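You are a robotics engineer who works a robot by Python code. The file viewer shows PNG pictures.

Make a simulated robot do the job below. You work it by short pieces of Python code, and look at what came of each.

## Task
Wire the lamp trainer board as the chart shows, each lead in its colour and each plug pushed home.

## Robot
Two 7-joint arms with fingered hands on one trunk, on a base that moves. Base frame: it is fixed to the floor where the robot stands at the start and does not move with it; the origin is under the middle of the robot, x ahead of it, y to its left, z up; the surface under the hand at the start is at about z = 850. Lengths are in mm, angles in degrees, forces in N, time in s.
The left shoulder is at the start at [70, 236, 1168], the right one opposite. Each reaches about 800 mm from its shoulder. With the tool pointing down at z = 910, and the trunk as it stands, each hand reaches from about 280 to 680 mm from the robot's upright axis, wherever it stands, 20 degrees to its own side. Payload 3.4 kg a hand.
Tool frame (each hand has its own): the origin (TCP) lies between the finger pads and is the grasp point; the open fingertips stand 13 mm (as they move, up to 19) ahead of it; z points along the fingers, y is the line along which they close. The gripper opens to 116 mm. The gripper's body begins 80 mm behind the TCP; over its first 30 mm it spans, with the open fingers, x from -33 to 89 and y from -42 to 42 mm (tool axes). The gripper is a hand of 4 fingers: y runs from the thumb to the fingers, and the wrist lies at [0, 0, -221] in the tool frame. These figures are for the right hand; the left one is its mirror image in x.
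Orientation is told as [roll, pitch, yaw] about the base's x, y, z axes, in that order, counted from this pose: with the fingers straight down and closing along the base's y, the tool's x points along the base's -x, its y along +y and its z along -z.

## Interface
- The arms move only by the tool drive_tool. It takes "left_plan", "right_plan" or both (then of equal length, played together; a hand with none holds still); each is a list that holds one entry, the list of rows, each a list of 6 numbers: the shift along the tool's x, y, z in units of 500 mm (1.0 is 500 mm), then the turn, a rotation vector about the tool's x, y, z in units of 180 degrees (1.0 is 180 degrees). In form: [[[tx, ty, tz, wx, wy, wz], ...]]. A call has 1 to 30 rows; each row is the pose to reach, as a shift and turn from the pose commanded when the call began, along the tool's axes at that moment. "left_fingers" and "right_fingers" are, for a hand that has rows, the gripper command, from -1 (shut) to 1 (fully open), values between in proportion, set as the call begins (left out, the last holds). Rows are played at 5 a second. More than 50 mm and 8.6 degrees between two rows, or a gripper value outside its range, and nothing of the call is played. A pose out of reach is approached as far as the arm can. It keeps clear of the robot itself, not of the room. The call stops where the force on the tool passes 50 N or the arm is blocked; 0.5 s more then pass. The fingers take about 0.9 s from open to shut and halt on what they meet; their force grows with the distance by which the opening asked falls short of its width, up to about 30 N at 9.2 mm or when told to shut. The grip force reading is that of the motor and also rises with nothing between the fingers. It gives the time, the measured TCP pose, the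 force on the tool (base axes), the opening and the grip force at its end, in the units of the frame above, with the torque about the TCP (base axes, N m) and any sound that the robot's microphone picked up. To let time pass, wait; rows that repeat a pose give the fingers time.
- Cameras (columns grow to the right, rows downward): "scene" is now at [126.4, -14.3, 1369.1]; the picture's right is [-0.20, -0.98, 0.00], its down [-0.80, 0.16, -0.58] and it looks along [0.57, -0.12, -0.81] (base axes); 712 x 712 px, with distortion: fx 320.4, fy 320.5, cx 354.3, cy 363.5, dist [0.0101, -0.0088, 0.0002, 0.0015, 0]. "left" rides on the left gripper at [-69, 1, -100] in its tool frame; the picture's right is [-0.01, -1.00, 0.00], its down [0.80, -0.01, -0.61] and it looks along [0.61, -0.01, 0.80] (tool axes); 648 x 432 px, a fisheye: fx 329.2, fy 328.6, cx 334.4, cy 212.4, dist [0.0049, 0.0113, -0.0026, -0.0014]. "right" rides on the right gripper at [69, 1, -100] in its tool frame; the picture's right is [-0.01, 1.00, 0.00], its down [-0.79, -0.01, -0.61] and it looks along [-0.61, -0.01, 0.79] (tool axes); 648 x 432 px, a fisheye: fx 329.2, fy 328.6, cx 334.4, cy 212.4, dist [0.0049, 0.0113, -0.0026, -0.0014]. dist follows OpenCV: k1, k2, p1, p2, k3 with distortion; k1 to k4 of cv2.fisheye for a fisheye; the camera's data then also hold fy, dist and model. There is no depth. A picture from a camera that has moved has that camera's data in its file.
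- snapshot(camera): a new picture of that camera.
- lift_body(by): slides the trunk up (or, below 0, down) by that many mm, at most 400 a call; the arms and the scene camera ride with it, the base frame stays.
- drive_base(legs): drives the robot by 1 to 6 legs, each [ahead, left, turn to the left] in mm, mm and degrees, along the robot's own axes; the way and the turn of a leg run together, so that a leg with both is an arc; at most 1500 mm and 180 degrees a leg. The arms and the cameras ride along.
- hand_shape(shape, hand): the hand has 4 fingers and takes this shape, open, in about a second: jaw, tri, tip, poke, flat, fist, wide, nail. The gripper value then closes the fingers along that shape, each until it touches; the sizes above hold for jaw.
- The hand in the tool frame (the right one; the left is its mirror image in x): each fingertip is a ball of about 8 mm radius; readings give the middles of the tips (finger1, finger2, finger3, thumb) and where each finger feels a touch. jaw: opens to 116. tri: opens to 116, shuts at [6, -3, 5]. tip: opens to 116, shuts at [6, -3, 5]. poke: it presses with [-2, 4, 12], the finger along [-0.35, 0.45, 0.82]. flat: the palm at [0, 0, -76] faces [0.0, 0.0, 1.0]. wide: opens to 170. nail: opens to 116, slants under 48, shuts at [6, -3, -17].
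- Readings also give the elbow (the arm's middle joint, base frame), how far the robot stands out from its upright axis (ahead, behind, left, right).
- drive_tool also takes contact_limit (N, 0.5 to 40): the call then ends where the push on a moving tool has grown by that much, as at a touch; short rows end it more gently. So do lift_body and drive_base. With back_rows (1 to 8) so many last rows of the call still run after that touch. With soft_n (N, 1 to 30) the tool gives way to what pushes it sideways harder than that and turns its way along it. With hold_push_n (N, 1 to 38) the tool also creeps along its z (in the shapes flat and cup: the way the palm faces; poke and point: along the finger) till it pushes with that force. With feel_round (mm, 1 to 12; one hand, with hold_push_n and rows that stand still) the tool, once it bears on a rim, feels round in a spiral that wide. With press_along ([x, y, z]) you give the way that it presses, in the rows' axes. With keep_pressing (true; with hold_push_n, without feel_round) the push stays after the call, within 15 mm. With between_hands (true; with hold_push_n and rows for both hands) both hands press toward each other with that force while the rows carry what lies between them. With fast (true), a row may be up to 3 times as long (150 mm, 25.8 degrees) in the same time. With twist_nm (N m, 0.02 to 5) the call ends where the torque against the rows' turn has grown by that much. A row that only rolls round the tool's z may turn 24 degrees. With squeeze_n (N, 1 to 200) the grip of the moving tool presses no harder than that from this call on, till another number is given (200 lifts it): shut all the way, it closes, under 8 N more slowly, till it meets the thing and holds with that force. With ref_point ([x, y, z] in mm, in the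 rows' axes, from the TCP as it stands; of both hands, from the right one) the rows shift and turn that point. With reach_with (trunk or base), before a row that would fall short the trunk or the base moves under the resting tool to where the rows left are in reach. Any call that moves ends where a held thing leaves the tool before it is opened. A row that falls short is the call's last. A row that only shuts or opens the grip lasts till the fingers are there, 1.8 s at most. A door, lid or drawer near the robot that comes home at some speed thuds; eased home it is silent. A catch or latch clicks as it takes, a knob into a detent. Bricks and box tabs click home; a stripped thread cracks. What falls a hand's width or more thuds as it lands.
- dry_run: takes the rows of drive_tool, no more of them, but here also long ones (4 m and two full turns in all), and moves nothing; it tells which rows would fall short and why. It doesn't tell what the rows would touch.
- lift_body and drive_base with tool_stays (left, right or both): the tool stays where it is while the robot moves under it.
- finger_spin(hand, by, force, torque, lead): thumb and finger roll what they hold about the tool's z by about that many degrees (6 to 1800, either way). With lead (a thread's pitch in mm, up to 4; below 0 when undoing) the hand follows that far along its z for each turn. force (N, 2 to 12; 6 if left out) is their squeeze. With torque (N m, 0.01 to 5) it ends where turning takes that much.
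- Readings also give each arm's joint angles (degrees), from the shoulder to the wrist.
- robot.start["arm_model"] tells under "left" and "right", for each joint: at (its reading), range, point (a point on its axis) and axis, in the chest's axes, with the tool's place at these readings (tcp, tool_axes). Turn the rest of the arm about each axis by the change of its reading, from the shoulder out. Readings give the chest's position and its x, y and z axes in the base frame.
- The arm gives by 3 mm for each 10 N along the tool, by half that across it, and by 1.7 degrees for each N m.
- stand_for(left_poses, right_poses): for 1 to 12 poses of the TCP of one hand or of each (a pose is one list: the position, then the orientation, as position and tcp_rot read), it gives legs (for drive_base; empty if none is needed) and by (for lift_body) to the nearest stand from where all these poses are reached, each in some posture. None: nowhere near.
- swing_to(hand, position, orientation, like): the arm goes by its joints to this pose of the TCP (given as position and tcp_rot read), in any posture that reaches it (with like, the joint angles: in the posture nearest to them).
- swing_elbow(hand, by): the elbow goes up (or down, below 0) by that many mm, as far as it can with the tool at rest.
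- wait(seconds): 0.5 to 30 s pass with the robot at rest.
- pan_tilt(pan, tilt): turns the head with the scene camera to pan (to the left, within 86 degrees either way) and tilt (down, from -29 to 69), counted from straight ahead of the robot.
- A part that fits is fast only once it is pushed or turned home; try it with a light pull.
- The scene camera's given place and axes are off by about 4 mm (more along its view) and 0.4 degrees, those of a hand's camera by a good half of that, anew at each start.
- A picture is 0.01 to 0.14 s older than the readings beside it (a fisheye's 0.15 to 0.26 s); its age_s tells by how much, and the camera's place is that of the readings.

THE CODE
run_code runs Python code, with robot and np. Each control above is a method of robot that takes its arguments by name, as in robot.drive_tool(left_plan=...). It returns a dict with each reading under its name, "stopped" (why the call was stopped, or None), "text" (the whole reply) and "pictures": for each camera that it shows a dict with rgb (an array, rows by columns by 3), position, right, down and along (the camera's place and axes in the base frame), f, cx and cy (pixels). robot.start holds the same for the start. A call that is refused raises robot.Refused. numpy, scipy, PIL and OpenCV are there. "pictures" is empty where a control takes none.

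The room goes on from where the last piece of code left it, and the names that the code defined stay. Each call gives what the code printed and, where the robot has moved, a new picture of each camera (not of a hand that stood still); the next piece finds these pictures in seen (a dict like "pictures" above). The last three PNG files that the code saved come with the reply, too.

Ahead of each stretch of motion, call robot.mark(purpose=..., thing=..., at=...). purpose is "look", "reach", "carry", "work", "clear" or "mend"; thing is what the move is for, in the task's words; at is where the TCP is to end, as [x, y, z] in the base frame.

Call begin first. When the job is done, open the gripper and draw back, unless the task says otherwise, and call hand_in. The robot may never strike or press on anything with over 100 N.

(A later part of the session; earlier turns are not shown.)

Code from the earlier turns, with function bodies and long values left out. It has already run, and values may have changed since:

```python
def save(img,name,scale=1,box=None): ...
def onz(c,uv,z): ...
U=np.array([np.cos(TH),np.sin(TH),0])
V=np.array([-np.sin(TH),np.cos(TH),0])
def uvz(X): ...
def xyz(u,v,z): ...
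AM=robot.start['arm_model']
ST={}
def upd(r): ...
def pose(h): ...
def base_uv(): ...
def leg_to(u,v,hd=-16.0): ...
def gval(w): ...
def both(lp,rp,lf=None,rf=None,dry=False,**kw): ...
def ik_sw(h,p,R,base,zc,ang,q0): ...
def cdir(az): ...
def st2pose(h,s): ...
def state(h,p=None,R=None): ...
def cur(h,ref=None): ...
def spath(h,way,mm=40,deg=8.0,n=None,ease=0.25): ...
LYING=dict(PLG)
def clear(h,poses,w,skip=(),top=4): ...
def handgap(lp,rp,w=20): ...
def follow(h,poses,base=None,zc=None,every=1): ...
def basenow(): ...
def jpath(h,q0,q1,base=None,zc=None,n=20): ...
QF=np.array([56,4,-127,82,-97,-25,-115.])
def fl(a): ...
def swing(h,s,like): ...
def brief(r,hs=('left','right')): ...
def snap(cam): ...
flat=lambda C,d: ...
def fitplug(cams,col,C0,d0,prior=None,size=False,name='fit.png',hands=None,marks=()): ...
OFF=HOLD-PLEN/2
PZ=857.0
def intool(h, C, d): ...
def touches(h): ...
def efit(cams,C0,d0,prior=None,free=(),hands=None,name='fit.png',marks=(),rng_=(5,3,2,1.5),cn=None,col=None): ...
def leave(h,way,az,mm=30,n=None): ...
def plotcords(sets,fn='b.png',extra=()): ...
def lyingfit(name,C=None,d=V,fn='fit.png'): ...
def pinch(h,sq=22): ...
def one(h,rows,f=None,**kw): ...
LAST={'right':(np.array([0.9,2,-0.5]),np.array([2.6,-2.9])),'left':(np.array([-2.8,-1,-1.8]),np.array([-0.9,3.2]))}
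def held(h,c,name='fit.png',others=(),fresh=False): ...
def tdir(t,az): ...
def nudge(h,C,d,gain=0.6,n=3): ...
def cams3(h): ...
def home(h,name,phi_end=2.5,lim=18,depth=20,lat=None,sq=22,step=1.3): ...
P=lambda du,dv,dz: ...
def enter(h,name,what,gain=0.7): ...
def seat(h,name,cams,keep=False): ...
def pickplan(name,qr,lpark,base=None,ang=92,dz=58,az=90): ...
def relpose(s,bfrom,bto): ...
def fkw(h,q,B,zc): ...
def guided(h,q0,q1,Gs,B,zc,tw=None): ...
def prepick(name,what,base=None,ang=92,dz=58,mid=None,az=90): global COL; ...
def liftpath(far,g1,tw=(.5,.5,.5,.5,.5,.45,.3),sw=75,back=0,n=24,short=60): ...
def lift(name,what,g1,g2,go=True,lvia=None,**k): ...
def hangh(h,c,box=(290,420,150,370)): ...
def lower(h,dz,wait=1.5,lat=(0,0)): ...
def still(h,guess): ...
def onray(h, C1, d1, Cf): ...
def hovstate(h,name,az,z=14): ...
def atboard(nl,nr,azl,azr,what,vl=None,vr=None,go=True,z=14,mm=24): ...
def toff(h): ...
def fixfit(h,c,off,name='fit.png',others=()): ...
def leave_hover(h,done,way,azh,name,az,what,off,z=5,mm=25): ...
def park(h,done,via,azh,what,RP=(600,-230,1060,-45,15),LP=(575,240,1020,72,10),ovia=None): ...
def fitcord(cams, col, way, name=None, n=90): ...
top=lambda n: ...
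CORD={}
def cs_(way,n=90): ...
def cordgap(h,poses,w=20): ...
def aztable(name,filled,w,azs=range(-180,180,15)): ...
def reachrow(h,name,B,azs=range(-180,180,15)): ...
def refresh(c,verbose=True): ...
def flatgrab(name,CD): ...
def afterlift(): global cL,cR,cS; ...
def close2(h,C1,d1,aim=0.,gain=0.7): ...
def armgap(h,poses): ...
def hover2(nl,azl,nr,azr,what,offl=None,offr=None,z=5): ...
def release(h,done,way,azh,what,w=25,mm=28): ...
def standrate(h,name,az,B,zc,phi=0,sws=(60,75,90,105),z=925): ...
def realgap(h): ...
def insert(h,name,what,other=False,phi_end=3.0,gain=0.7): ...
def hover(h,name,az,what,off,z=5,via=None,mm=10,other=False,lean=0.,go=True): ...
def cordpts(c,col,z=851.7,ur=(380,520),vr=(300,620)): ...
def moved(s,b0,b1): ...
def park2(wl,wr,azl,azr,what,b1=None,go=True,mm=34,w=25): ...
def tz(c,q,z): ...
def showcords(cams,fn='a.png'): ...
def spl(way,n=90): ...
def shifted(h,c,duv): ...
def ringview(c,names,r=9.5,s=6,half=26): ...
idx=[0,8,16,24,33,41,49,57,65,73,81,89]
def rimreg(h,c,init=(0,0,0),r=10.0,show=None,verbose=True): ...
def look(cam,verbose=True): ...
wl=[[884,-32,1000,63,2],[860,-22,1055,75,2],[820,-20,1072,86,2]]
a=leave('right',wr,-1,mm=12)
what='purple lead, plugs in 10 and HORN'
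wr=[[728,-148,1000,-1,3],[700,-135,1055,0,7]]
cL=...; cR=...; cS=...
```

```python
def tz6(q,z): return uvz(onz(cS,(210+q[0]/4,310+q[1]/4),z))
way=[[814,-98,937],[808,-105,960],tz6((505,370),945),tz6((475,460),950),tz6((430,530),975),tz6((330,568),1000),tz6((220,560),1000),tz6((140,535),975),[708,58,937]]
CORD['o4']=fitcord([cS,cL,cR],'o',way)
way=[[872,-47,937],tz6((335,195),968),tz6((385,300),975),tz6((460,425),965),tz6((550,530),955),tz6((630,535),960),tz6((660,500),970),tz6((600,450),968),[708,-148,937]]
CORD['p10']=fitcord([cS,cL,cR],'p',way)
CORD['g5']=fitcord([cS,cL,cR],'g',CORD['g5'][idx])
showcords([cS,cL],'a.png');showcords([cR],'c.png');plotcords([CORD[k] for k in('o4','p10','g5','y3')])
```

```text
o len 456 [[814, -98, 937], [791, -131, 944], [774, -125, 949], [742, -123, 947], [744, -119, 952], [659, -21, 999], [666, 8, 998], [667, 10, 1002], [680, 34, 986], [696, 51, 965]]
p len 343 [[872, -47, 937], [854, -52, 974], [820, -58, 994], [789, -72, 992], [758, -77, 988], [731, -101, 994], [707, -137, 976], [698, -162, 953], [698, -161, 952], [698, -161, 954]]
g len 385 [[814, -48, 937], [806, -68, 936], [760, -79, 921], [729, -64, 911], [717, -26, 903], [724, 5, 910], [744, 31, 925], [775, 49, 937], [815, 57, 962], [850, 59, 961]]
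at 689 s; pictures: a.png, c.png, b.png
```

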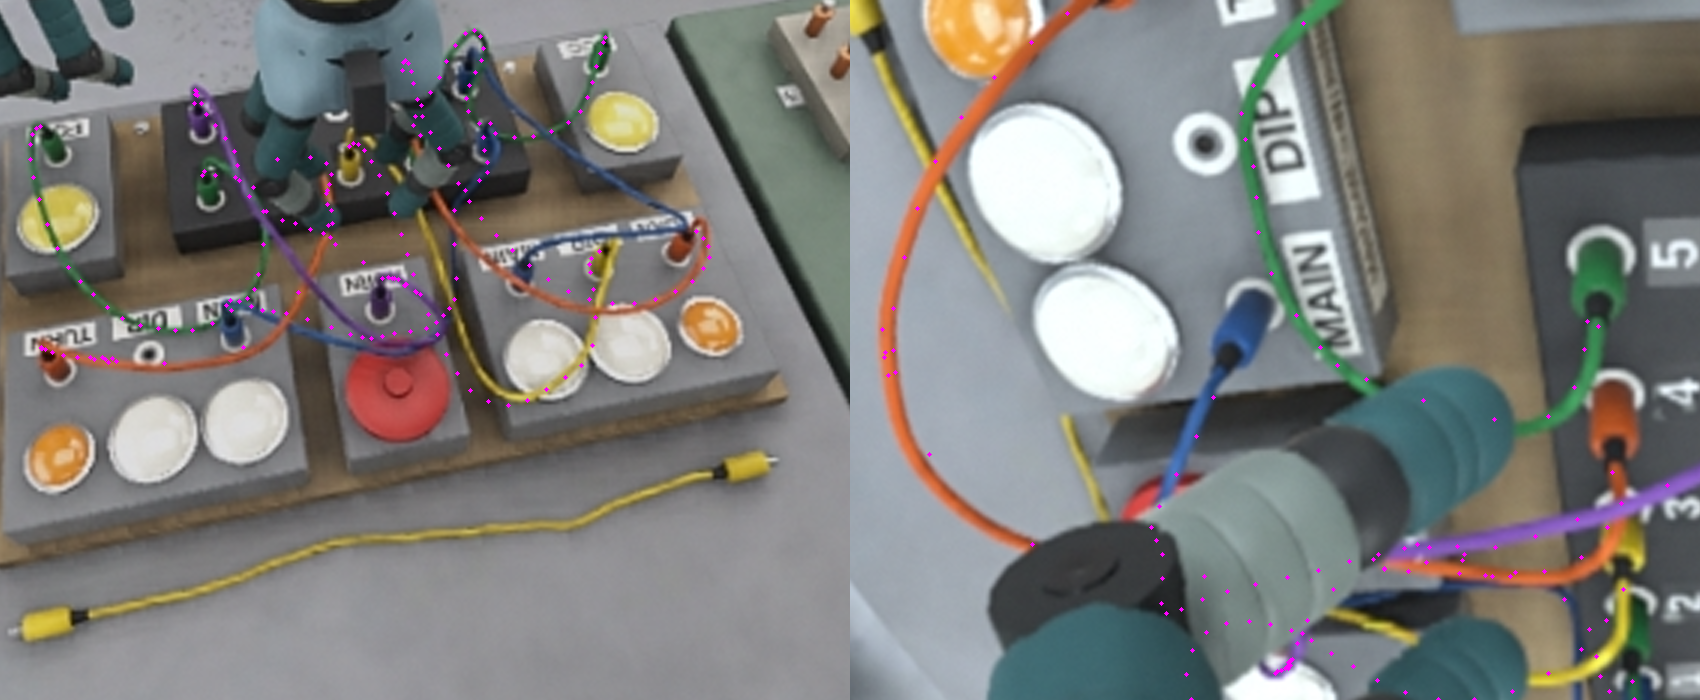

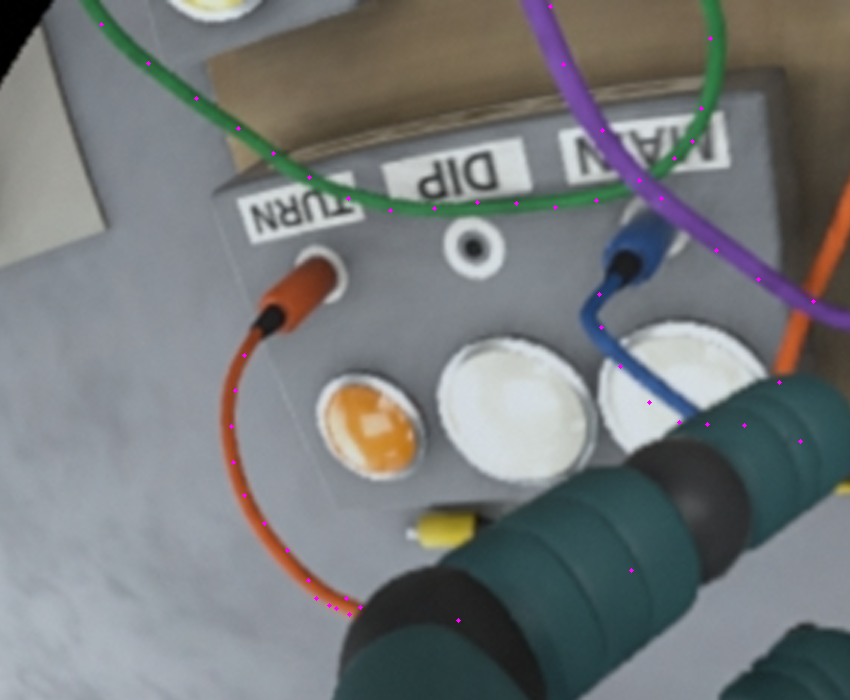

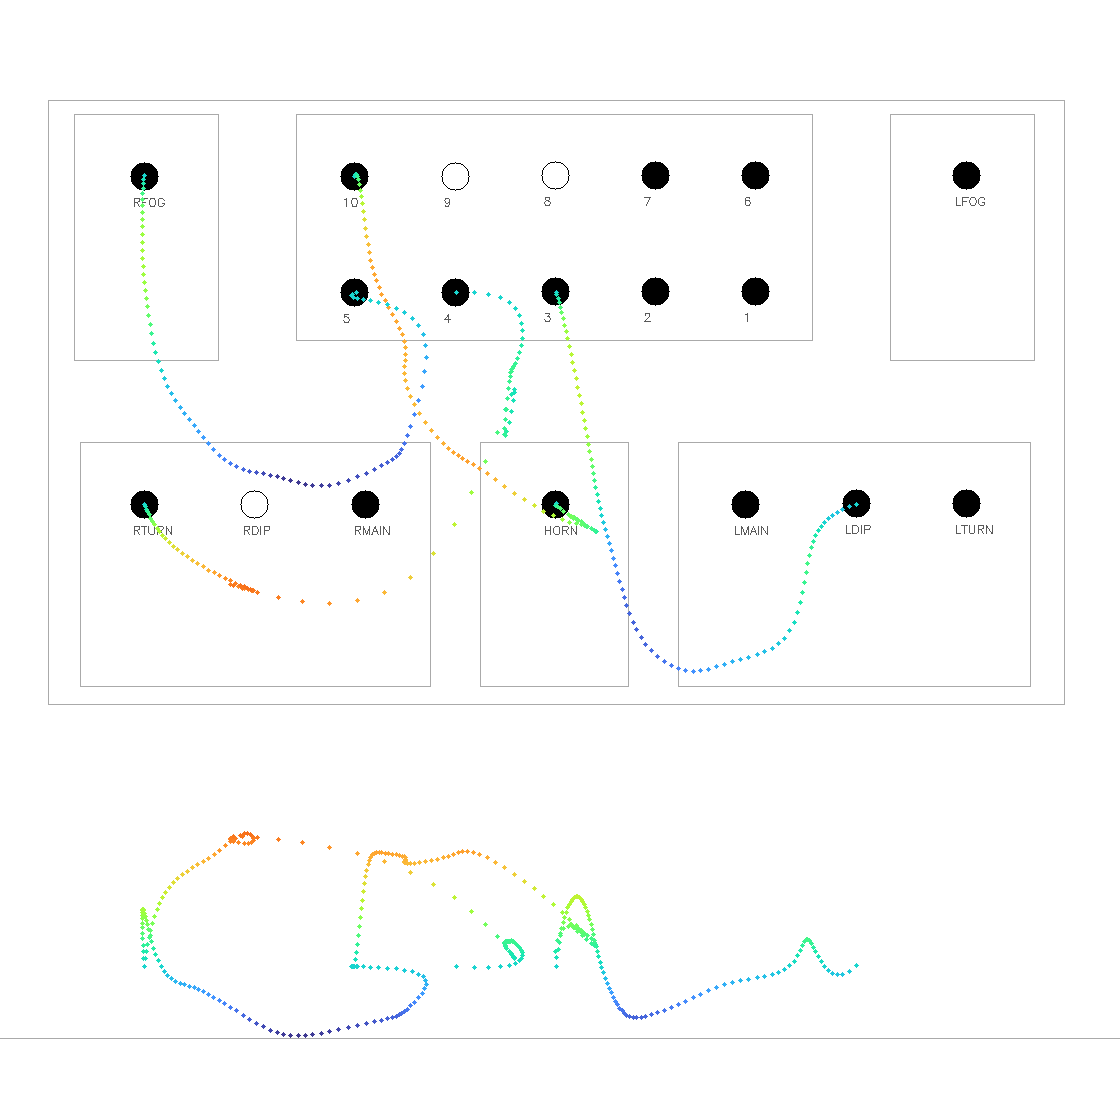

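```python
CORD['o4']=spl([[814,-98,937],[808,-105,962],[780,-122,952],[742,-121,950],[700,-105,972],[668,-70,990],[659,-25,999],[667,10,1000],[682,36,986],[700,53,960],[708,58,937]])
CORD['p10']=spl([[872,-47,937],[856,-52,974],[820,-58,992],[780,-72,992],[735,-98,990],[700,-135,972],[680,-165,965],[690,-175,972],[704,-156,962],[708,-148,937]])
what='yellow lead for 8 and RIGHT DIP';COL='y';snap('right')
rp=spath('right',[cur('right',0),[635,-80,1062,0,11],[550,-18,1010,0,15],[540,-8,925,0,15],[554,-8,870,0,14]],mm=24);rp+=[rp[-1]]
print(len(rp),clear('right',rp,25,top=4),cordgap('right',rp,25),handgap([pose('left')]*len(rp),rp));t=both(None,rp,dry=True).split('\n')[0];print(t)
if t.startswith('every'):
    robot.mark(purpose='reach',thing=what,at=fl(st2pose('right',[554,-8,858,0,14])[0]))
    r=one('right',rp);brief(r,['right']);cR=snap('right');cS=snap('scene');save(cS['rgb'],'s.png',5,(200,440,400,590))
```

```text
17 [(8.3, 'plate', 'Atip', 15), (11.8, 'table', 'Atip', 15), (14.9, 'hlR', 'Afin', 15), (21.7, 'lamp-52', 'Afin', 15)] {'y3': (82, 'Atip'), 'b1': (57, 'cam'), 'g2': (113, 'Atip'), 'o4': (-1, 'cam'), 'o7': (92, 'Atip'), 'g5': (78, 'cam'), 'p10': (55, 'Atip')} (66, 'Bprox', 'cam', 3)
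every row is in reach
stopped None clock 693.4 base [328.2 -74.2 -16.2] chest z 1288.1
right [553.3  -7.2 871.4   0.1  14.3] F [ 0.5 -0.5  0.1] w 24.9 g 0.0 q [88.3, -9.0, -124.2, 104.1, -100.7, 57.4, 26.4] el [ 659. -246. 1268.] tips [[18.9, 19.3, 5.6], [-19.3, 19.8, 3.9], [-19.3, -20.3, 4.3], [18.9, -21.2, 4.8]]
  > stops so far: 1
at 693 s; pictures: scene, right, s.png
```

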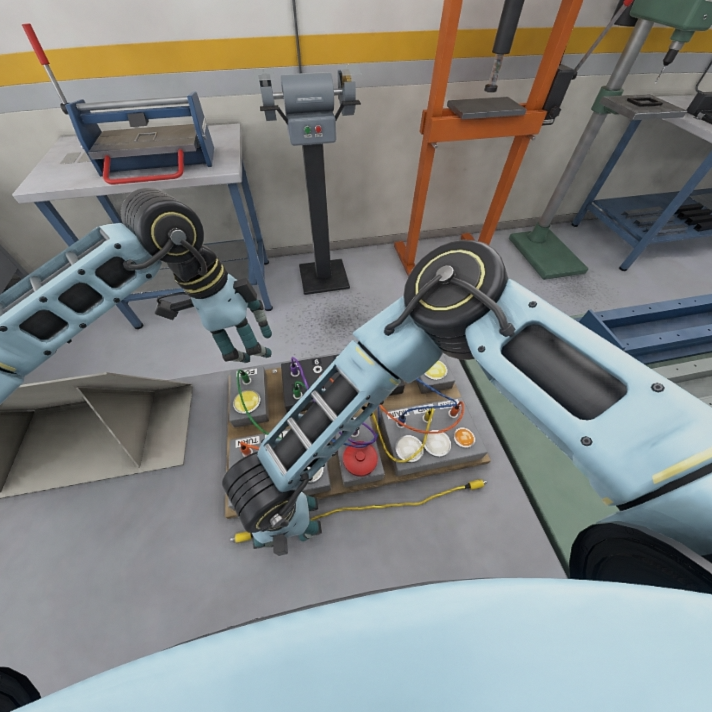

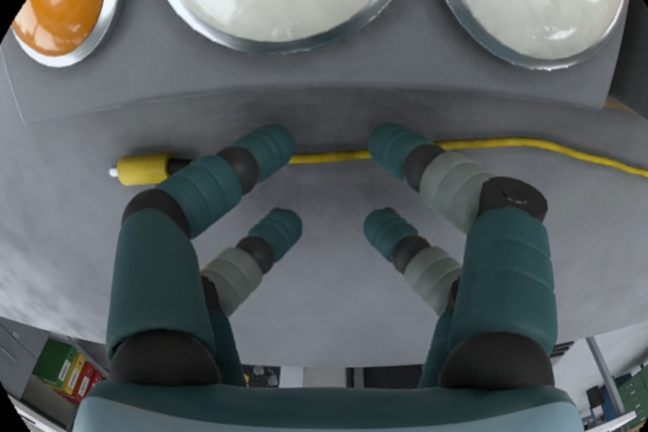

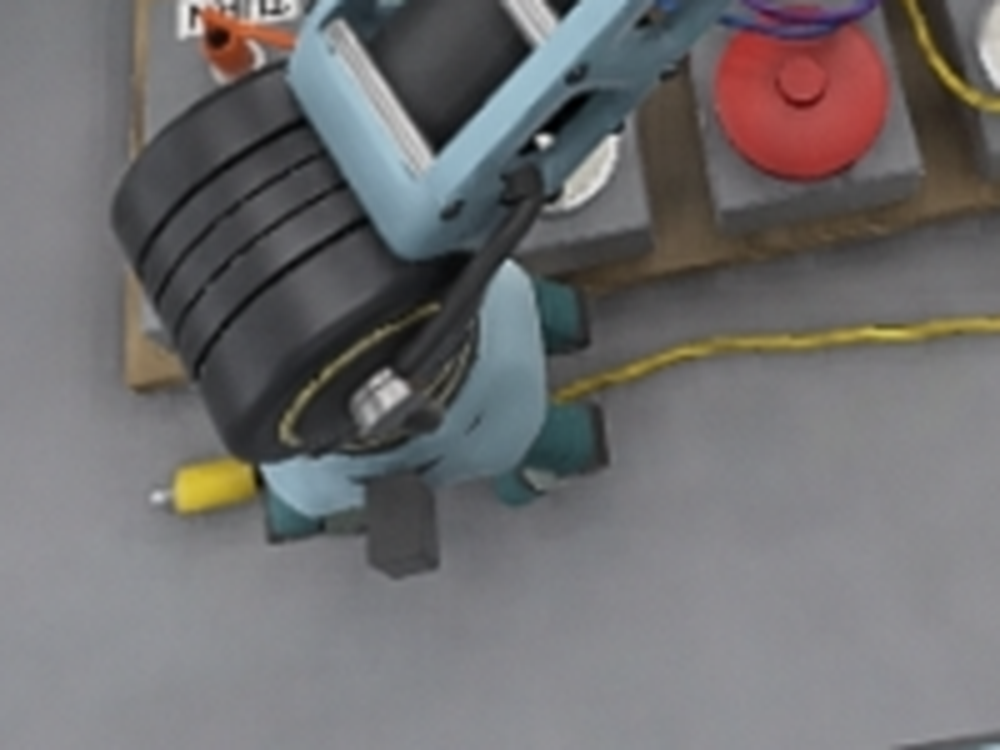

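```python
print(cordpts(cR,'y',ur=(540,610),vr=(-100,40)));p,R=pose('right');print([uvz(p+R@np.array(t)) for t in ST['right_fingertips']])
print('box edge',[uvz(onz(cR,q,901)) for q in((200,93),(324,87),(450,90))])
```

```text
[(-100, 586.1), (-80, 584.8), (-60, 582.5), (-20, 576.6), (0, 575.3)]
[array([590.6, -26.4, 870. ]), array([552.5, -27. , 872.2]), array([552.4,  13.1, 871.8]), array([590.6,  14.1, 870.8])]
box edge [array([620.7,  23.7, 901. ]), array([620.3,  -5.9, 901. ]), array([620.6, -35.2, 901. ])]
at 693 s; pictures: none, as the robot has not moved
```

```python
s=cur('right',0)
r=one('right',[st2pose('right',[s[0]+0.5,s[1],z,0,14]) for z in (867,863.5,861.5,860,859,858,857,856,855)],contact_limit=2.5);brief(r,['right']);print(touches('right'))
s=cur('right',0);t=touches('right')
if s[2]<861:
    robot.mark(purpose='work',thing=what,at=fl(st2pose('right',[s[0]-76,s[1],s[2],0,14])[0]))
    z=s[2]+(1.0 if r['stopped'] or any(x is not None for x in t) else 0.3)
    r=one('right',[st2pose('right',[s[0]-du,s[1],z,0,14]) for du in (2,8,17,28,39,50,60,68,73,76,76)],contact_limit=None) if False else one('right',[st2pose('right',[s[0]-du,s[1],z,0,14]) for du in (2,8,17,28,39,50,60,68,73,76,76)])
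    brief(r,['right']);cR=snap('right');cS=snap('scene');save(cS['rgb'],'s.png',4,(200,440,500,620))
```

```text
stopped stopped in row 6 (right hand): the force on the tool changed by as much as was asked; the commanded pose now lies on the row's line, as far along as the tool got clock 695.1 base [328.2 -74.2 -16.2] chest z 1288.1
right [556.2  -8.9 859.5   0.1  14.4] F [0.2 0.8 1.1] w 25.1 g 0.1 q [87.0, -9.3, -125.6, 102.7, -101.7, 56.5, 26.1] el [ 661. -250. 1262.] tips [[18.9, 19.3, 5.6], [-19.3, 19.8, 3.9], [-19.3, -20.3, 4.3], [18.9, -21.2, 4.8]]
  > right_touch: [[21.9, 21.7, 14.0], -, -, -]
  > stops so far: 1
  > stopped in row 6 (right hand): the force on the tool changed by as much as was asked; the commanded pose now lies on the row's line, as far along as the tool got
[array([21.9, 21.7, 14. ]), None, None, None]
stopped None clock 697.4 base [328.2 -74.2 -16.2] chest z 1290.6
right [480.4  -8.8 860.5  -0.2  13.7] F [-0.  -0.3 -0.3] w 24.9 g 0.0 q [78.8, -10.9, -123.6, 109.9, -112.2, 64.5, 38.9] el [ 651. -239. 1224.] tips [[18.5, 21.0, 5.3], [-19.3, 19.8, 3.9], [-19.3, -20.3, 4.3], [18.9, -21.2, 4.8]]
  > stops so far: 1
at 698 s; pictures: scene, right, s.png
```

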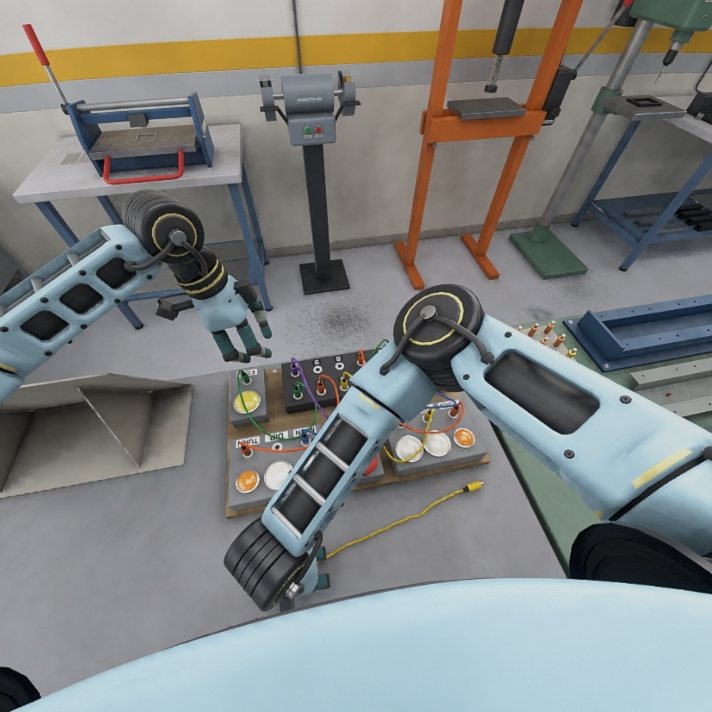

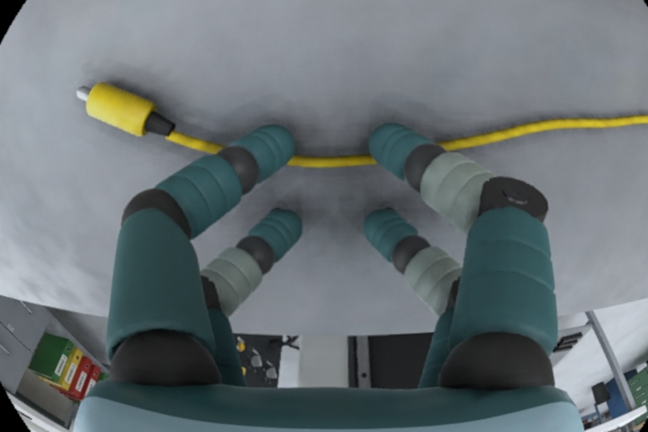

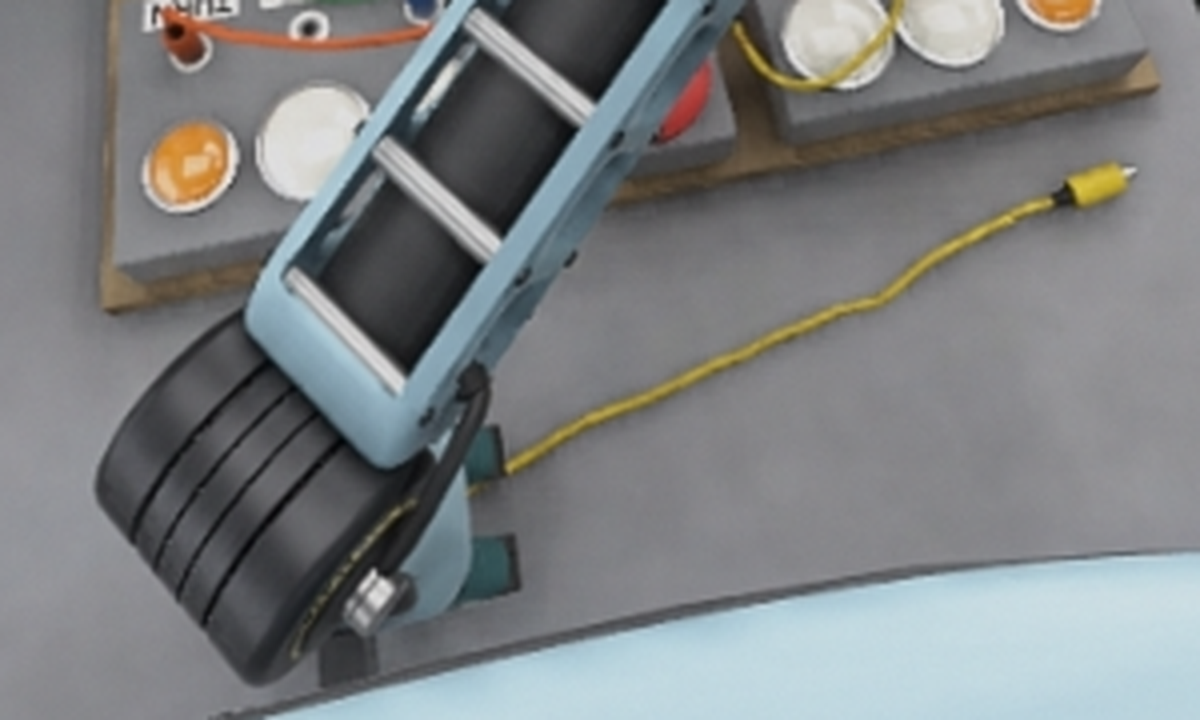

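```python
X0=onz(cR,(120,108),PZ);X1=onz(cR,(85,94),PZ);d0=(X1-X0)/np.linalg.norm(X1-X0)
C,d=fitplug([cR],'y',X0,d0,prior=flat,name=None);C,d=efit([cR],C,d,prior=flat,name='fit.png');azp=np.degrees(np.arctan2(d@V,d@U));print(uvz(C),azp,efit.info)
C2,d2=fitplug([cS],'y',onz(cS,(474,486.5),PZ),-V,prior=flat,name=None);print(uvz(C2),np.degrees(np.arctan2(d2@V,d2@U)))
G=uvz(C-d*OFF)
for az in (azp,azp+4):
    print(az,clear('right',[st2pose('right',[G[0],G[1],857.5,az,90])],19.5,skip=('yB_L','yB_R'),top=4))
    for B in [(200,-140,0),(180,-140,0),(220,-140,0),(200,-120,-8)]:
        p,R=st2pose('right',[G[0],G[1],858,az,90]);o=[]
        for sw in (70,80,92):
            x=ik_sw('right',p,R,B,1290,sw,QF);o.append(None if x is None else (round(x[1]),x[0].round().astype(int).tolist(),x[2].round().astype(int).tolist()))
        print('  ',B,o[1],[None if x is None else x[0] for x in o])
print(AM['right']['range'])
```

```text
[537.9  70.7 859.7] 60.56413147931908 ([41], 43.5)
[ 573.8 -354.   857. ] -82.48211441015812
60.56413147931908 [(0.0, 'table', 'Btip', 0), (45.8, 'plate', 'Bfin', 0), (50.1, 'hlR', 'Afin', 0), (58.4, 'lamp3', 'Afin', 0)]
   (200, -140, 0) (21, [51, 3, -123, 85, -53, -44, -151], [476, -368, 1107]) [16, 21, 15]
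   (180, -140, 0) (23, [51, 4, -121, 82, -55, -40, -149], [455, -371, 1107]) [17, 23, 18]
   (220, -140, 0) (20, [52, 2, -126, 87, -51, -48, -152], [496, -363, 1108]) [15, 20, 13]
   (200, -120, -8) (23, [51, 1, -124, 83, -58, -38, -148], [442, -372, 1107]) [18, 23, 15]
64.56413147931909 [(0.0, 'table', 'Btip', 0), (41.7, 'plate', 'Bfin', 0), (46.6, 'hlR', 'Afin', 0), (55.1, 'lamp3', 'Afin', 0)]
   (200, -140, 0) (23, [51, 5, -121, 84, -58, -38, -149], [476, -377, 1107]) [18, 23, 17]
   (180, -140, 0) (26, [51, 6, -119, 82, -61, -34, -146], [455, -379, 1107]) [20, 26, 19]
   (220, -140, 0) (22, [52, 4, -124, 87, -56, -42, -150], [496, -373, 1108]) [16, 22, 14]
   (200, -120, -8) (25, [51, 2, -122, 82, -64, -32, -145], [441, -379, 1107]) [22, 25, 17]
[[-66.0, 170.0], [-23.0, 147.0], [-147.0, 147.0], [2.0, 144.0], [-164.0, 164.0], [-115.0, 115.0], [-172.0, 172.0]]
at 698 s; pictures: fit.png
```

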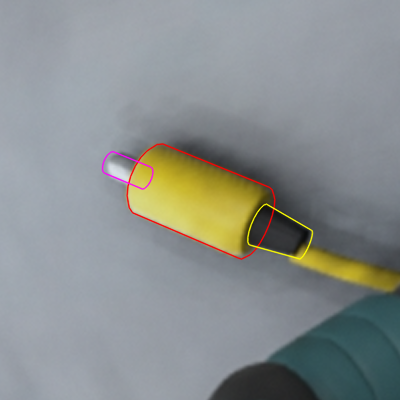

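```python
s=cur('right',0);rp=[st2pose('right',s+[1,0,5,0,0])]+spath('right',[s+[1,0,5,0,0],s+[6,0,40,2,2],[540,20,985,16,25]],mm=28)
print(clear('right',rp,25,skip=('yB_L',),top=3),cordgap('right',rp,25)['o4'],handgap([pose('left')]*len(rp),rp),follow('right',rp))
robot.mark(purpose='clear',thing=what,at=fl(rp[-1][0]));r=one('right',rp);brief(r,['right'])
cR=snap('right');cS=snap('scene')
for c in(cR,):
    C,d=fitplug([c],'y',xyz(537,71,PZ),d,prior=flat,name=None);C,d=efit([c],C,d,prior=flat,name='fit.png');azp=np.degrees(np.arctan2(d@V,d@U));print(uvz(C),azp,efit.info)
```

```text
[(7.3, 'table', 'Atip', 0), (57.5, 'lamp3', 'cam', 0), (58.3, 'hlR', 'cam', 0)] (65, 'cam') (144, 'Afin', 'cam', 6) end q [  95.  -10. -107.  116. -103.   76.   22.] elbow [ 662. -238. 1306.] maxerr 0.0 min margin 12 low elbow 1226
stopped None clock 699.4 base [328.2 -74.2 -16.2] chest z 1290.6
right [538.2  18.1 983.7  16.4  24.8] F [ 0.8  0.5 -0.6] w 24.9 g 0.0 q [95.2, -9.8, -106.6, 116.0, -102.7, 75.5, 21.8] el [ 661. -240. 1308.] tips [[18.5, 21.0, 5.3], [-19.3, 19.8, 3.9], [-19.3, -20.3, 4.3], [18.9, -21.2, 4.8]]
  > stops so far: 1
[536.6  76.9 857. ] 73.33341243785107 ([13], 2.8)
at 699 s; pictures: scene, right, fit.png
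```

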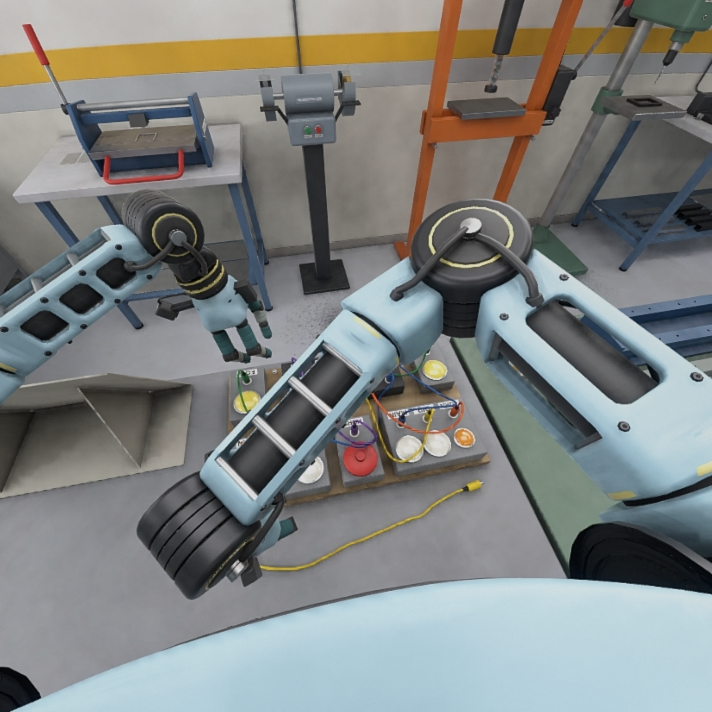

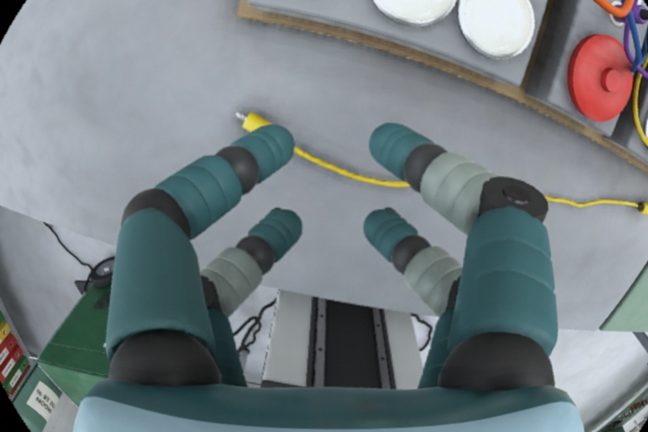

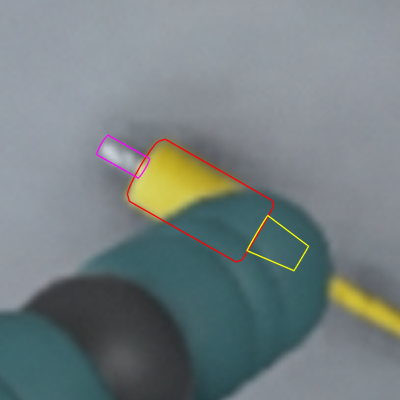

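```python
LYING['yB_L']=np.array([536.6,76.5,858.]);LYING['yB_R']=np.array([574.,-354,858.]);azp=71.
g=LYING['yB_L'];cd=uvz(cdir(azp));pre=[*(g[:2]-cd[:2]*(OFF+22)),915,azp,90];B=(210,-128,0.);zc=ST['chest position'][2]
q1,mg,el=ik_sw('right',*st2pose('right',pre),B,zc,85,QF);jp=jpath('right',ST['right_joint angles'],q1,B);b0=np.array(base_uv());b1=np.array([210,-128,-16.])
lpk=st2pose('left',moved(cur('left',85),b0,b1));print(q1.round(),mg,el.round(),clear('right',jp,25),handgap([lpk]*len(jp),jp),cordgap('right',jp,25))
for h,s in(('left',cur('left',85)),('right',cur('right',0))):
    ps=[st2pose(h,moved(s,b0,b0+(b1-b0)*t)) for t in np.linspace(0,1,20)];print(h,moved(s,b0,b1),clear(h,ps,25,top=2),min(v[0] for v in cordgap(h,ps,25).values()))
```

```text
[  60.   15. -122.  102.  -54.  -34. -154.] 17.506159291495464 [ 509. -411. 1145.] [(47.7, 'yB_L', 'Btip', 20), (55.6, 'hlR', 'Bfin', 20), (57.5, 'table', 'Btip', 20), (61.2, 'lamp3', 'Bfin', 20)] (124, 'Bfin', 'wrist', 12) {'y3': (128, 'wrist'), 'b1': (140, 'Afin'), 'g2': (289, 'wrist'), 'o4': (96, 'Afin'), 'o7': (174, 'wrist'), 'g5': (151, 'Bfin'), 'p10': (158, 'wrist')}
left [ 704.3  -72.6 1070.3   86.     2. ] [(102.1, 'chart', 'cam', 3), (110.6, 'plugRMAIN', 'Atip', 19)] 59
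right [419.4 -34.6 984.3  16.5  24.7] [(85.6, 'lamp3', 'Atip', 0), (89.2, 'hlR', 'Atip', 0)] 72
at 699 s; pictures: none, as the robot has not moved
```

```python
robot.mark(purpose='reach',thing=what,at=fl(st2pose('right',[*(g[:2]-cd[:2]*OFF),857,azp,90])[0]))
r=upd(robot.drive_base(legs=[leg_to(210,-128)]));print(r['stopped'],np.round(base_uv(),1))
if not r['stopped']:
    q1,mg,el=ik_sw('right',*st2pose('right',pre),basenow(),ST['chest position'][2],85,QF);jp=jpath('right',ST['right_joint angles'],q1)
    cl=clear('right',jp,25);hg=handgap([pose('left')]*len(jp),jp);print(q1.round(),round(mg),cl,hg)
    if cl[0][0]>22 and hg[0]>30 and mg>3:
        r=swing('right',pre,q1);brief(r,['right']);CD=lyingfit('yB_L',None,cdir(azp))
```

```text
None [ 210.9 -131.7  -16. ]
[  60.   14. -122.  102.  -53.  -35. -155.] 17 [(47.7, 'yB_L', 'Btip', 20), (55.6, 'hlR', 'Bfin', 20), (57.5, 'table', 'Btip', 20), (61.2, 'lamp3', 'Bfin', 20)] (125, 'Bfin', 'wrist', 11)
stopped None clock 704.6 base [ 210.9 -131.7  -16. ] chest z 1289.8
right [525.7  50.2 915.1  71.1  89.7] F [ 0.2 -0.4 -0.5] w 24.9 g 0.1 q [60.9, 14.9, -121.8, 103.0, -52.6, -35.1, -155.4] el [ 510. -411. 1141.] tips [[18.5, 21.0, 5.3], [-19.3, 19.8, 3.9], [-19.3, -20.3, 4.3], [18.9, -21.2, 4.8]]
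  > stops so far: 1
plug [535.2  69.9 857.1] az 69.2 ([40], 13.5)
at 705 s; pictures: scene, right, left, fit.png
```

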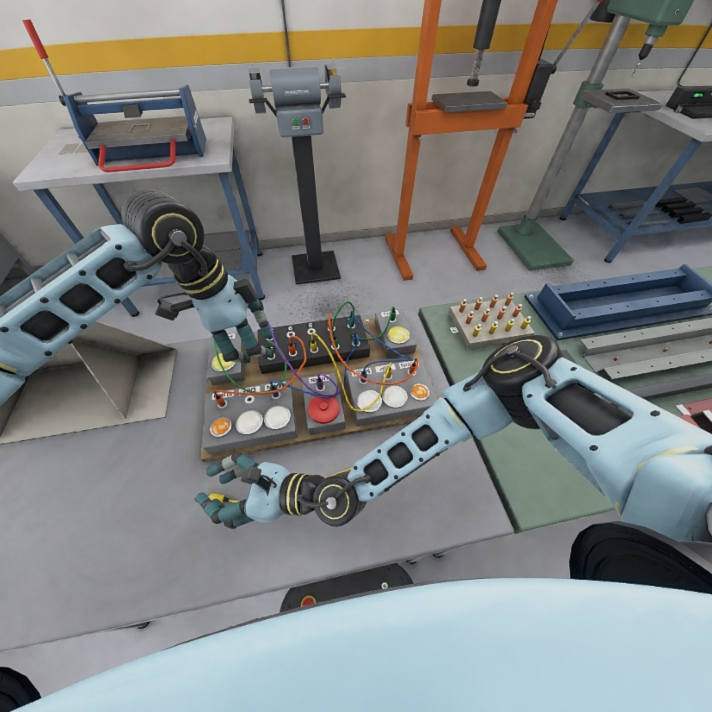

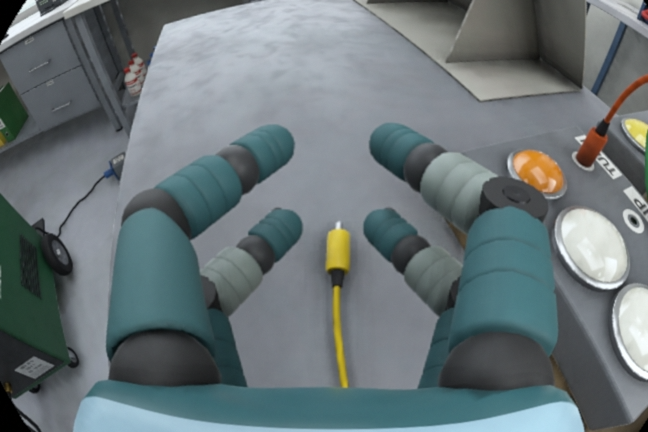

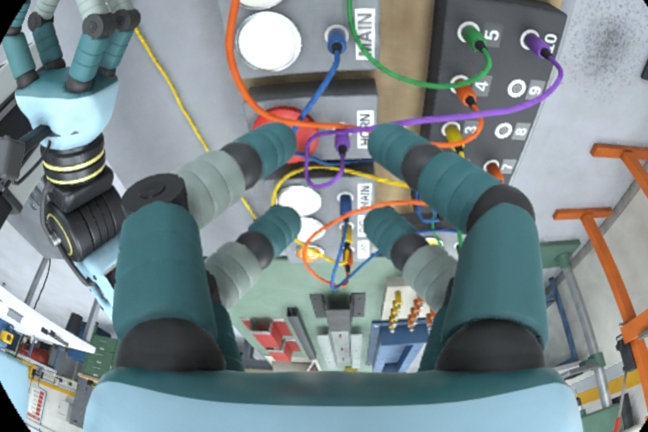

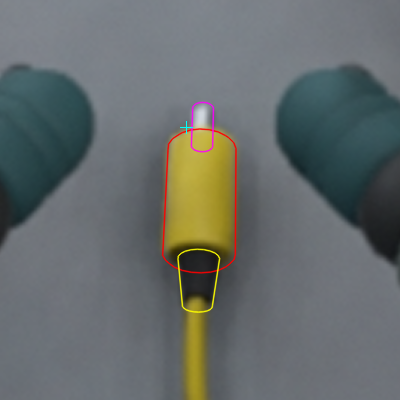

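```python
def descend(name,C,d,w=19.5,bias=0.):
    az=0.5*(np.degrees(np.arctan2(d@V,d@U))+cur('right',90)[3]);cd=uvz(cdir(az));G=uvz(C-d*OFF);s0=cur('right',90);s1=np.r_[G[0]+0.5,G[1],864.5,az,90]
    rp=spath('right',[s0,[s1[0]-5*cd[0],s1[1]-5*cd[1],885,az,90],s1],mm=14);rp+=[rp[-1]];print(clear('right',rp,w,skip=(name,),top=3))
    r=both(None,rp,rf=gval(w),squeeze_n=22)
    if r['stopped']: brief(r,['right']);return
    C,d=lyingfit(name,C,d,None);s0=cur('right',90);G=uvz(C-d*OFF)+0.6*cd;print('at',s0,'want',G)
    tg=s0[:2]+(G[:2]-s0[:2])*np.array([0.7,0.9]);zs=[s0[2]-1]+list(np.arange(s0[2]-3,854.5,-1.0))
    r=both(None,[st2pose('right',[tg[0],tg[1],z,s0[3],s0[4]]) for z in zs],contact_limit=2.5);brief(r,['right'])
    C,d=lyingfit(name,C,d);e,a=intool('right',C,d);print('in hand',e,a);return C,d,e
C,d,ok=flatgrab('yB_L',CD);print(ok,toff('right'))
```

```text
[(7.0, 'table', 'Btip', 5), (38.4, 'plate', 'Bfin', 5), (44.3, 'hlR', 'Afin', 5)]
plug [532.   71.9 857. ] az 70.7 ([28], 8.0)
at [532.5  62.1 863.7  70.1  90.1] want [529.9  65.9 857. ]
stopped stopped in row 8 (right hand): the force on the tool changed by as much as was asked; the commanded pose now lies on the row's line, as far along as the tool got clock 708.6 base [ 210.9 -131.7  -16. ] chest z 1289.8
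right [533.2  64.2 855.9  70.1  90.2] F [ 0.3 -0.   3.8] w 18.9 g 0.0 q [51.7, 9.2, -121.0, 86.8, -66.2, -33.2, -144.5] el [ 485. -382. 1110.] tips [[19.8, 17.1, 5.4], [-19.1, 17.6, 5.3], [-19.1, -17.5, 3.6], [19.5, -17.3, 5.0]]
  > right_touch: [-, [-23.7, 18.9, 9.5], [-25.3, -17.8, 7.7], -]
  > stops so far: 1
  > stopped in row 8 (right hand): the force on the tool changed by as much as was asked; the commanded pose now lies on the row's line, as far along as the tool got
plug [533.   71.5 858.6] az 70.3 ([36], 34.8)
in hand [ 1.8 -1.   0.1] [ 0.9 -0.2]
NOT PINCHED
False -5.5
at 709 s; pictures: scene, right, fit.png
```

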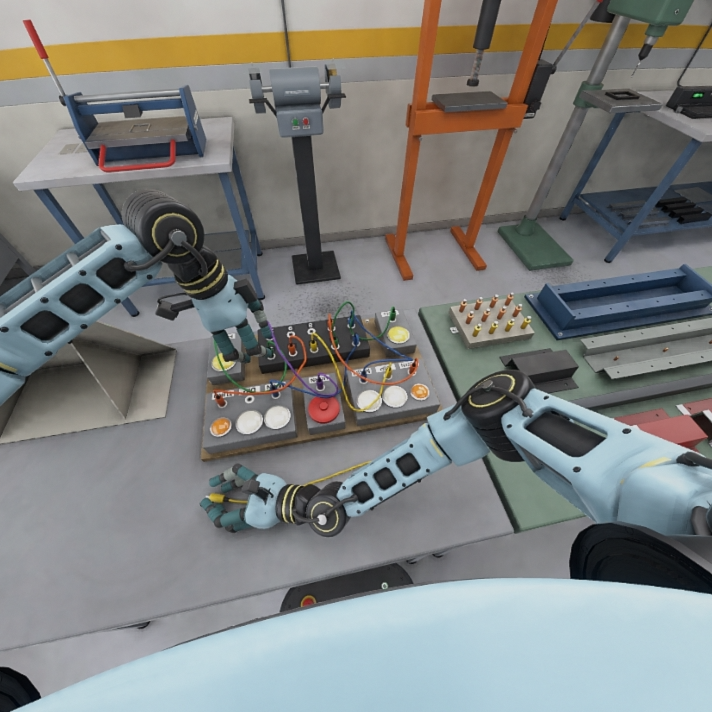

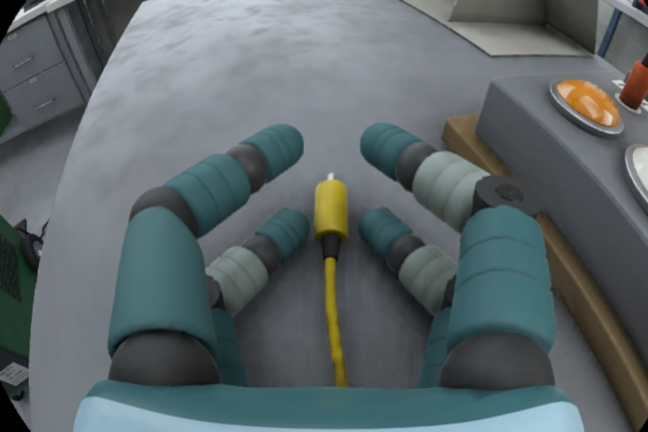

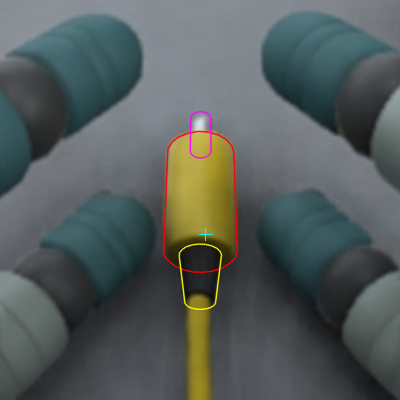

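```python
e=np.array([0.,-1.0,1.3]);pinch('right',7);LAST['right']=(e,np.array([0.5,0]));held('right',snap('right'),name='a.png');print(toff('right'))
g1=[556,-328,1212,-60,0];g2=[519,-235,935,85,0]
lift('yB_L',what,g1,g2,back=0,lvia=[575,-150,1040,85,2],go=False)
```

```text
stopped None clock 710.3 base [ 210.9 -131.7  -16. ] chest z 1289.8
right [532.1  65.2 857.3  70.1  90.2] F [ 0.1 -0.5  1.6] w 3.0 g 6.9 q [51.8, 9.2, -120.9, 86.8, -66.1, -33.1, -144.4] el [ 488. -387. 1108.] tips [[18.6, 5.9, 3.2], [-19.3, 11.6, 5.6], [-18.8, -13.3, 5.2], [18.7, -6.3, 3.3]]
  > left_mean force: [0.0, 0.07, 0.05]
  > right_mean force: [0.15, -0.35, 3.29]
  > right_touch: [-, [-20.0, 8.0, 6.0], [-19.5, -7.9, 5.0], -]
  > stops so far: 1
right held: off -1.1 [ 0.6 -0.4  1. ] [ 2.  -0.7] ([24], 9.8)
-0.75
[(59.6, 'hlR', 'Bfin', 0), (62.4, 'lamp3', 'Bfin', 0)] [(67.7, 'table', 'Atip', 27), (69.0, 'horn', 'Afin', 27)] (53, 'Bfin', 'Afin', 7) end q [  57.   15.  -87.  108. -121.   79.   86.] elbow [ 509.  146. 1142.] maxerr 0.0 min margin 23 low elbow 1142
[[58.0, 11.0, -121.0, 97.0, -54.0, -35.0, -154.0], [66.0, 31.0, -107.0, 116.0, -56.0, -8.0, -131.0], [73.0, 52.0, -93.0, 129.0, -58.0, 18.0, -108.0], [80.0, 68.0, -77.0, 133.0, -60.0, 47.0, -68.0], [86.0, 74.0, -64.0, 130.0, -62.0, 80.0, -15.0]]
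[([531, 56, 936, 73, 91], 419), ([531, 7, 1044, 81, 92], 408), ([536, -83, 1122, 79, 83], 380), ([542, -157, 1159, 57, 67], 361), ([546, -207, 1183, 25, 43], 357), ([549, -253, 1198, -5, 18], 355), ([553, -295, 1208, -29, 5], 355), ([556, -328, 1212, -49, 0], 355), ([556, -328, 1212, -60, 0], 355)]
every row is in reach
every row is in reach
NOT MOVED
at 710 s; pictures: scene, right, a.png
```

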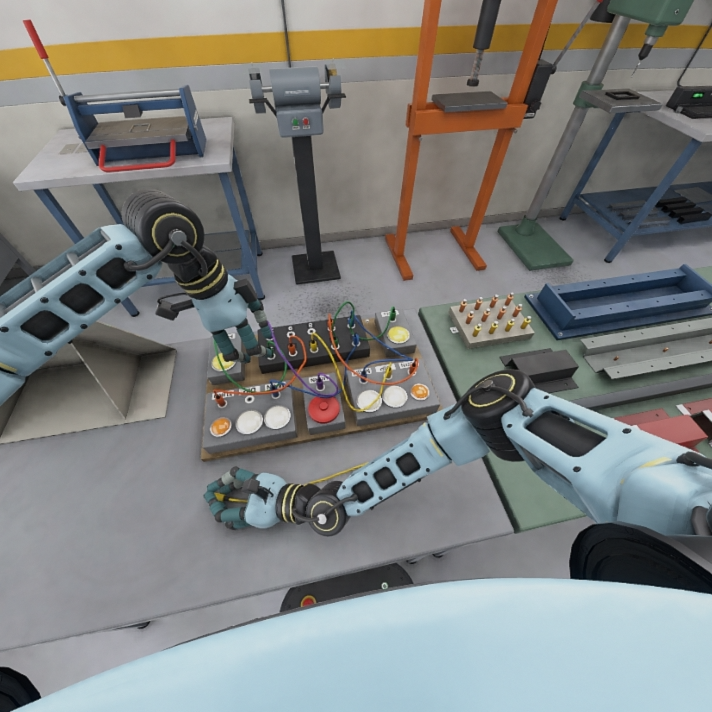

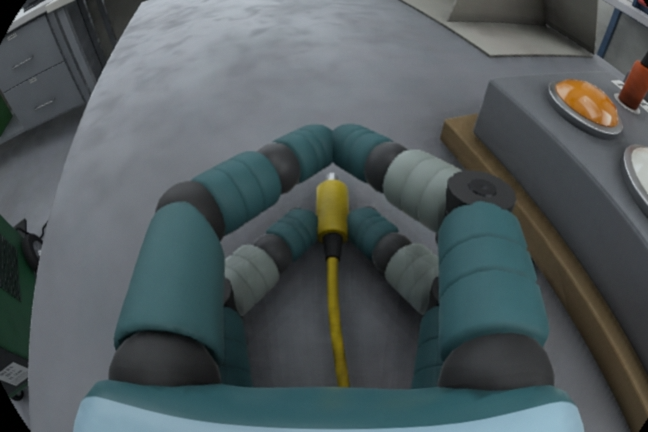

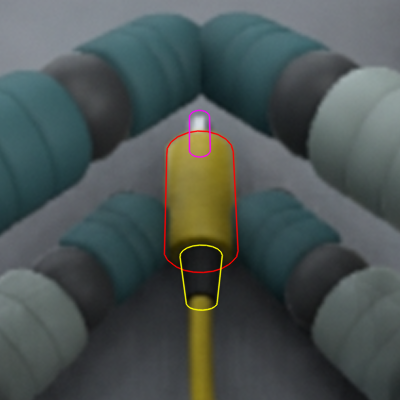

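```python
lp=spath('left',[cur('left',85),[575,-150,1040,85,2],g2],n=26);print(cordgap('left',lp,25))
if lift('yB_L',what,g1,g2,back=10,lvia=[575,-150,1040,85,2]):
    LAST['right']=(LAST['right'][0],np.array([9.,0]));cS=look('scene',verbose=False);cL=snap('left');cR=snap('right');held('right',cR,name='b.png');print(toff('right'))
```

```text
{'y3': (65, 'Afin'), 'b1': (78, 'Atip'), 'g2': (166, 'Btip'), 'o4': (53, 'Atip'), 'o7': (96, 'Bfin'), 'g5': (143, 'Atip'), 'p10': (76, 'Btip')}
[(63.0, 'hlR', 'Bfin', 0), (66.4, 'lamp3', 'Bfin', 0)] [(67.7, 'table', 'Atip', 27), (69.0, 'horn', 'Afin', 27)] (60, 'Bfin', 'Afin', 8) end q [  57.   15.  -87.  108. -121.   79.   86.] elbow [ 509.  146. 1142.] maxerr 0.0 min margin 23 low elbow 1142
[[58.0, 11.0, -121.0, 97.0, -54.0, -35.0, -154.0], [66.0, 31.0, -107.0, 117.0, -56.0, -9.0, -131.0], [73.0, 53.0, -93.0, 130.0, -58.0, 18.0, -108.0], [80.0, 69.0, -77.0, 134.0, -60.0, 47.0, -69.0], [86.0, 75.0, -64.0, 130.0, -62.0, 79.0, -15.0]]
[([526, 56, 935, 73, 91], 419), ([522, 7, 1042, 81, 92], 409), ([528, -83, 1121, 80, 84], 380), ([536, -157, 1158, 57, 67], 361), ([541, -207, 1183, 25, 43], 357), ([547, -253, 1198, -5, 18], 356), ([552, -295, 1208, -29, 5], 355), ([556, -328, 1212, -49, 0], 355), ([556, -328, 1212, -60, 0], 355)]
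every row is in reach
every row is in reach
stopped None clock 717.4 base [ 210.9 -131.7  -16. ] chest z 1288.3
left [ 520.5 -237.   936.6   85.     0.1] F [ 0.7 -0.9  0.4] w 24.5 g 0.0 q [57.3, 13.8, -87.1, 107.6, -121.1, 79.4, 86.5] el [ 508.  144. 1140.] tips [[-19.5, 20.2, 4.0], [19.7, 20.5, 5.0], [19.2, -20.6, 4.4], [-18.2, -20.5, 5.5]]
right [ 556.4 -327.7 1208.2  -60.2    0.2] F [0.6 0.2 0.1] w 2.9 g 8.3 q [132.5, 68.1, -110.7, 120.2, -53.8, 92.9, 22.6] el [ 381. -609. 1367.] tips [[18.6, 5.9, 3.2], [-19.3, 11.6, 5.6], [-18.8, -12.7, 5.3], [18.7, -6.3, 3.3]]
  > right_touch: [-, [-18.5, 6.8, 5.2], [-17.9, -6.4, 4.5], -]
  > stops so far: 1
right held: off 1.2 [ 1.  -0.3  0.6] [ 7.2 -1.9] ([29], 9.2)
0.8000000000000007
at 718 s; pictures: scene, right, left, b.png
```

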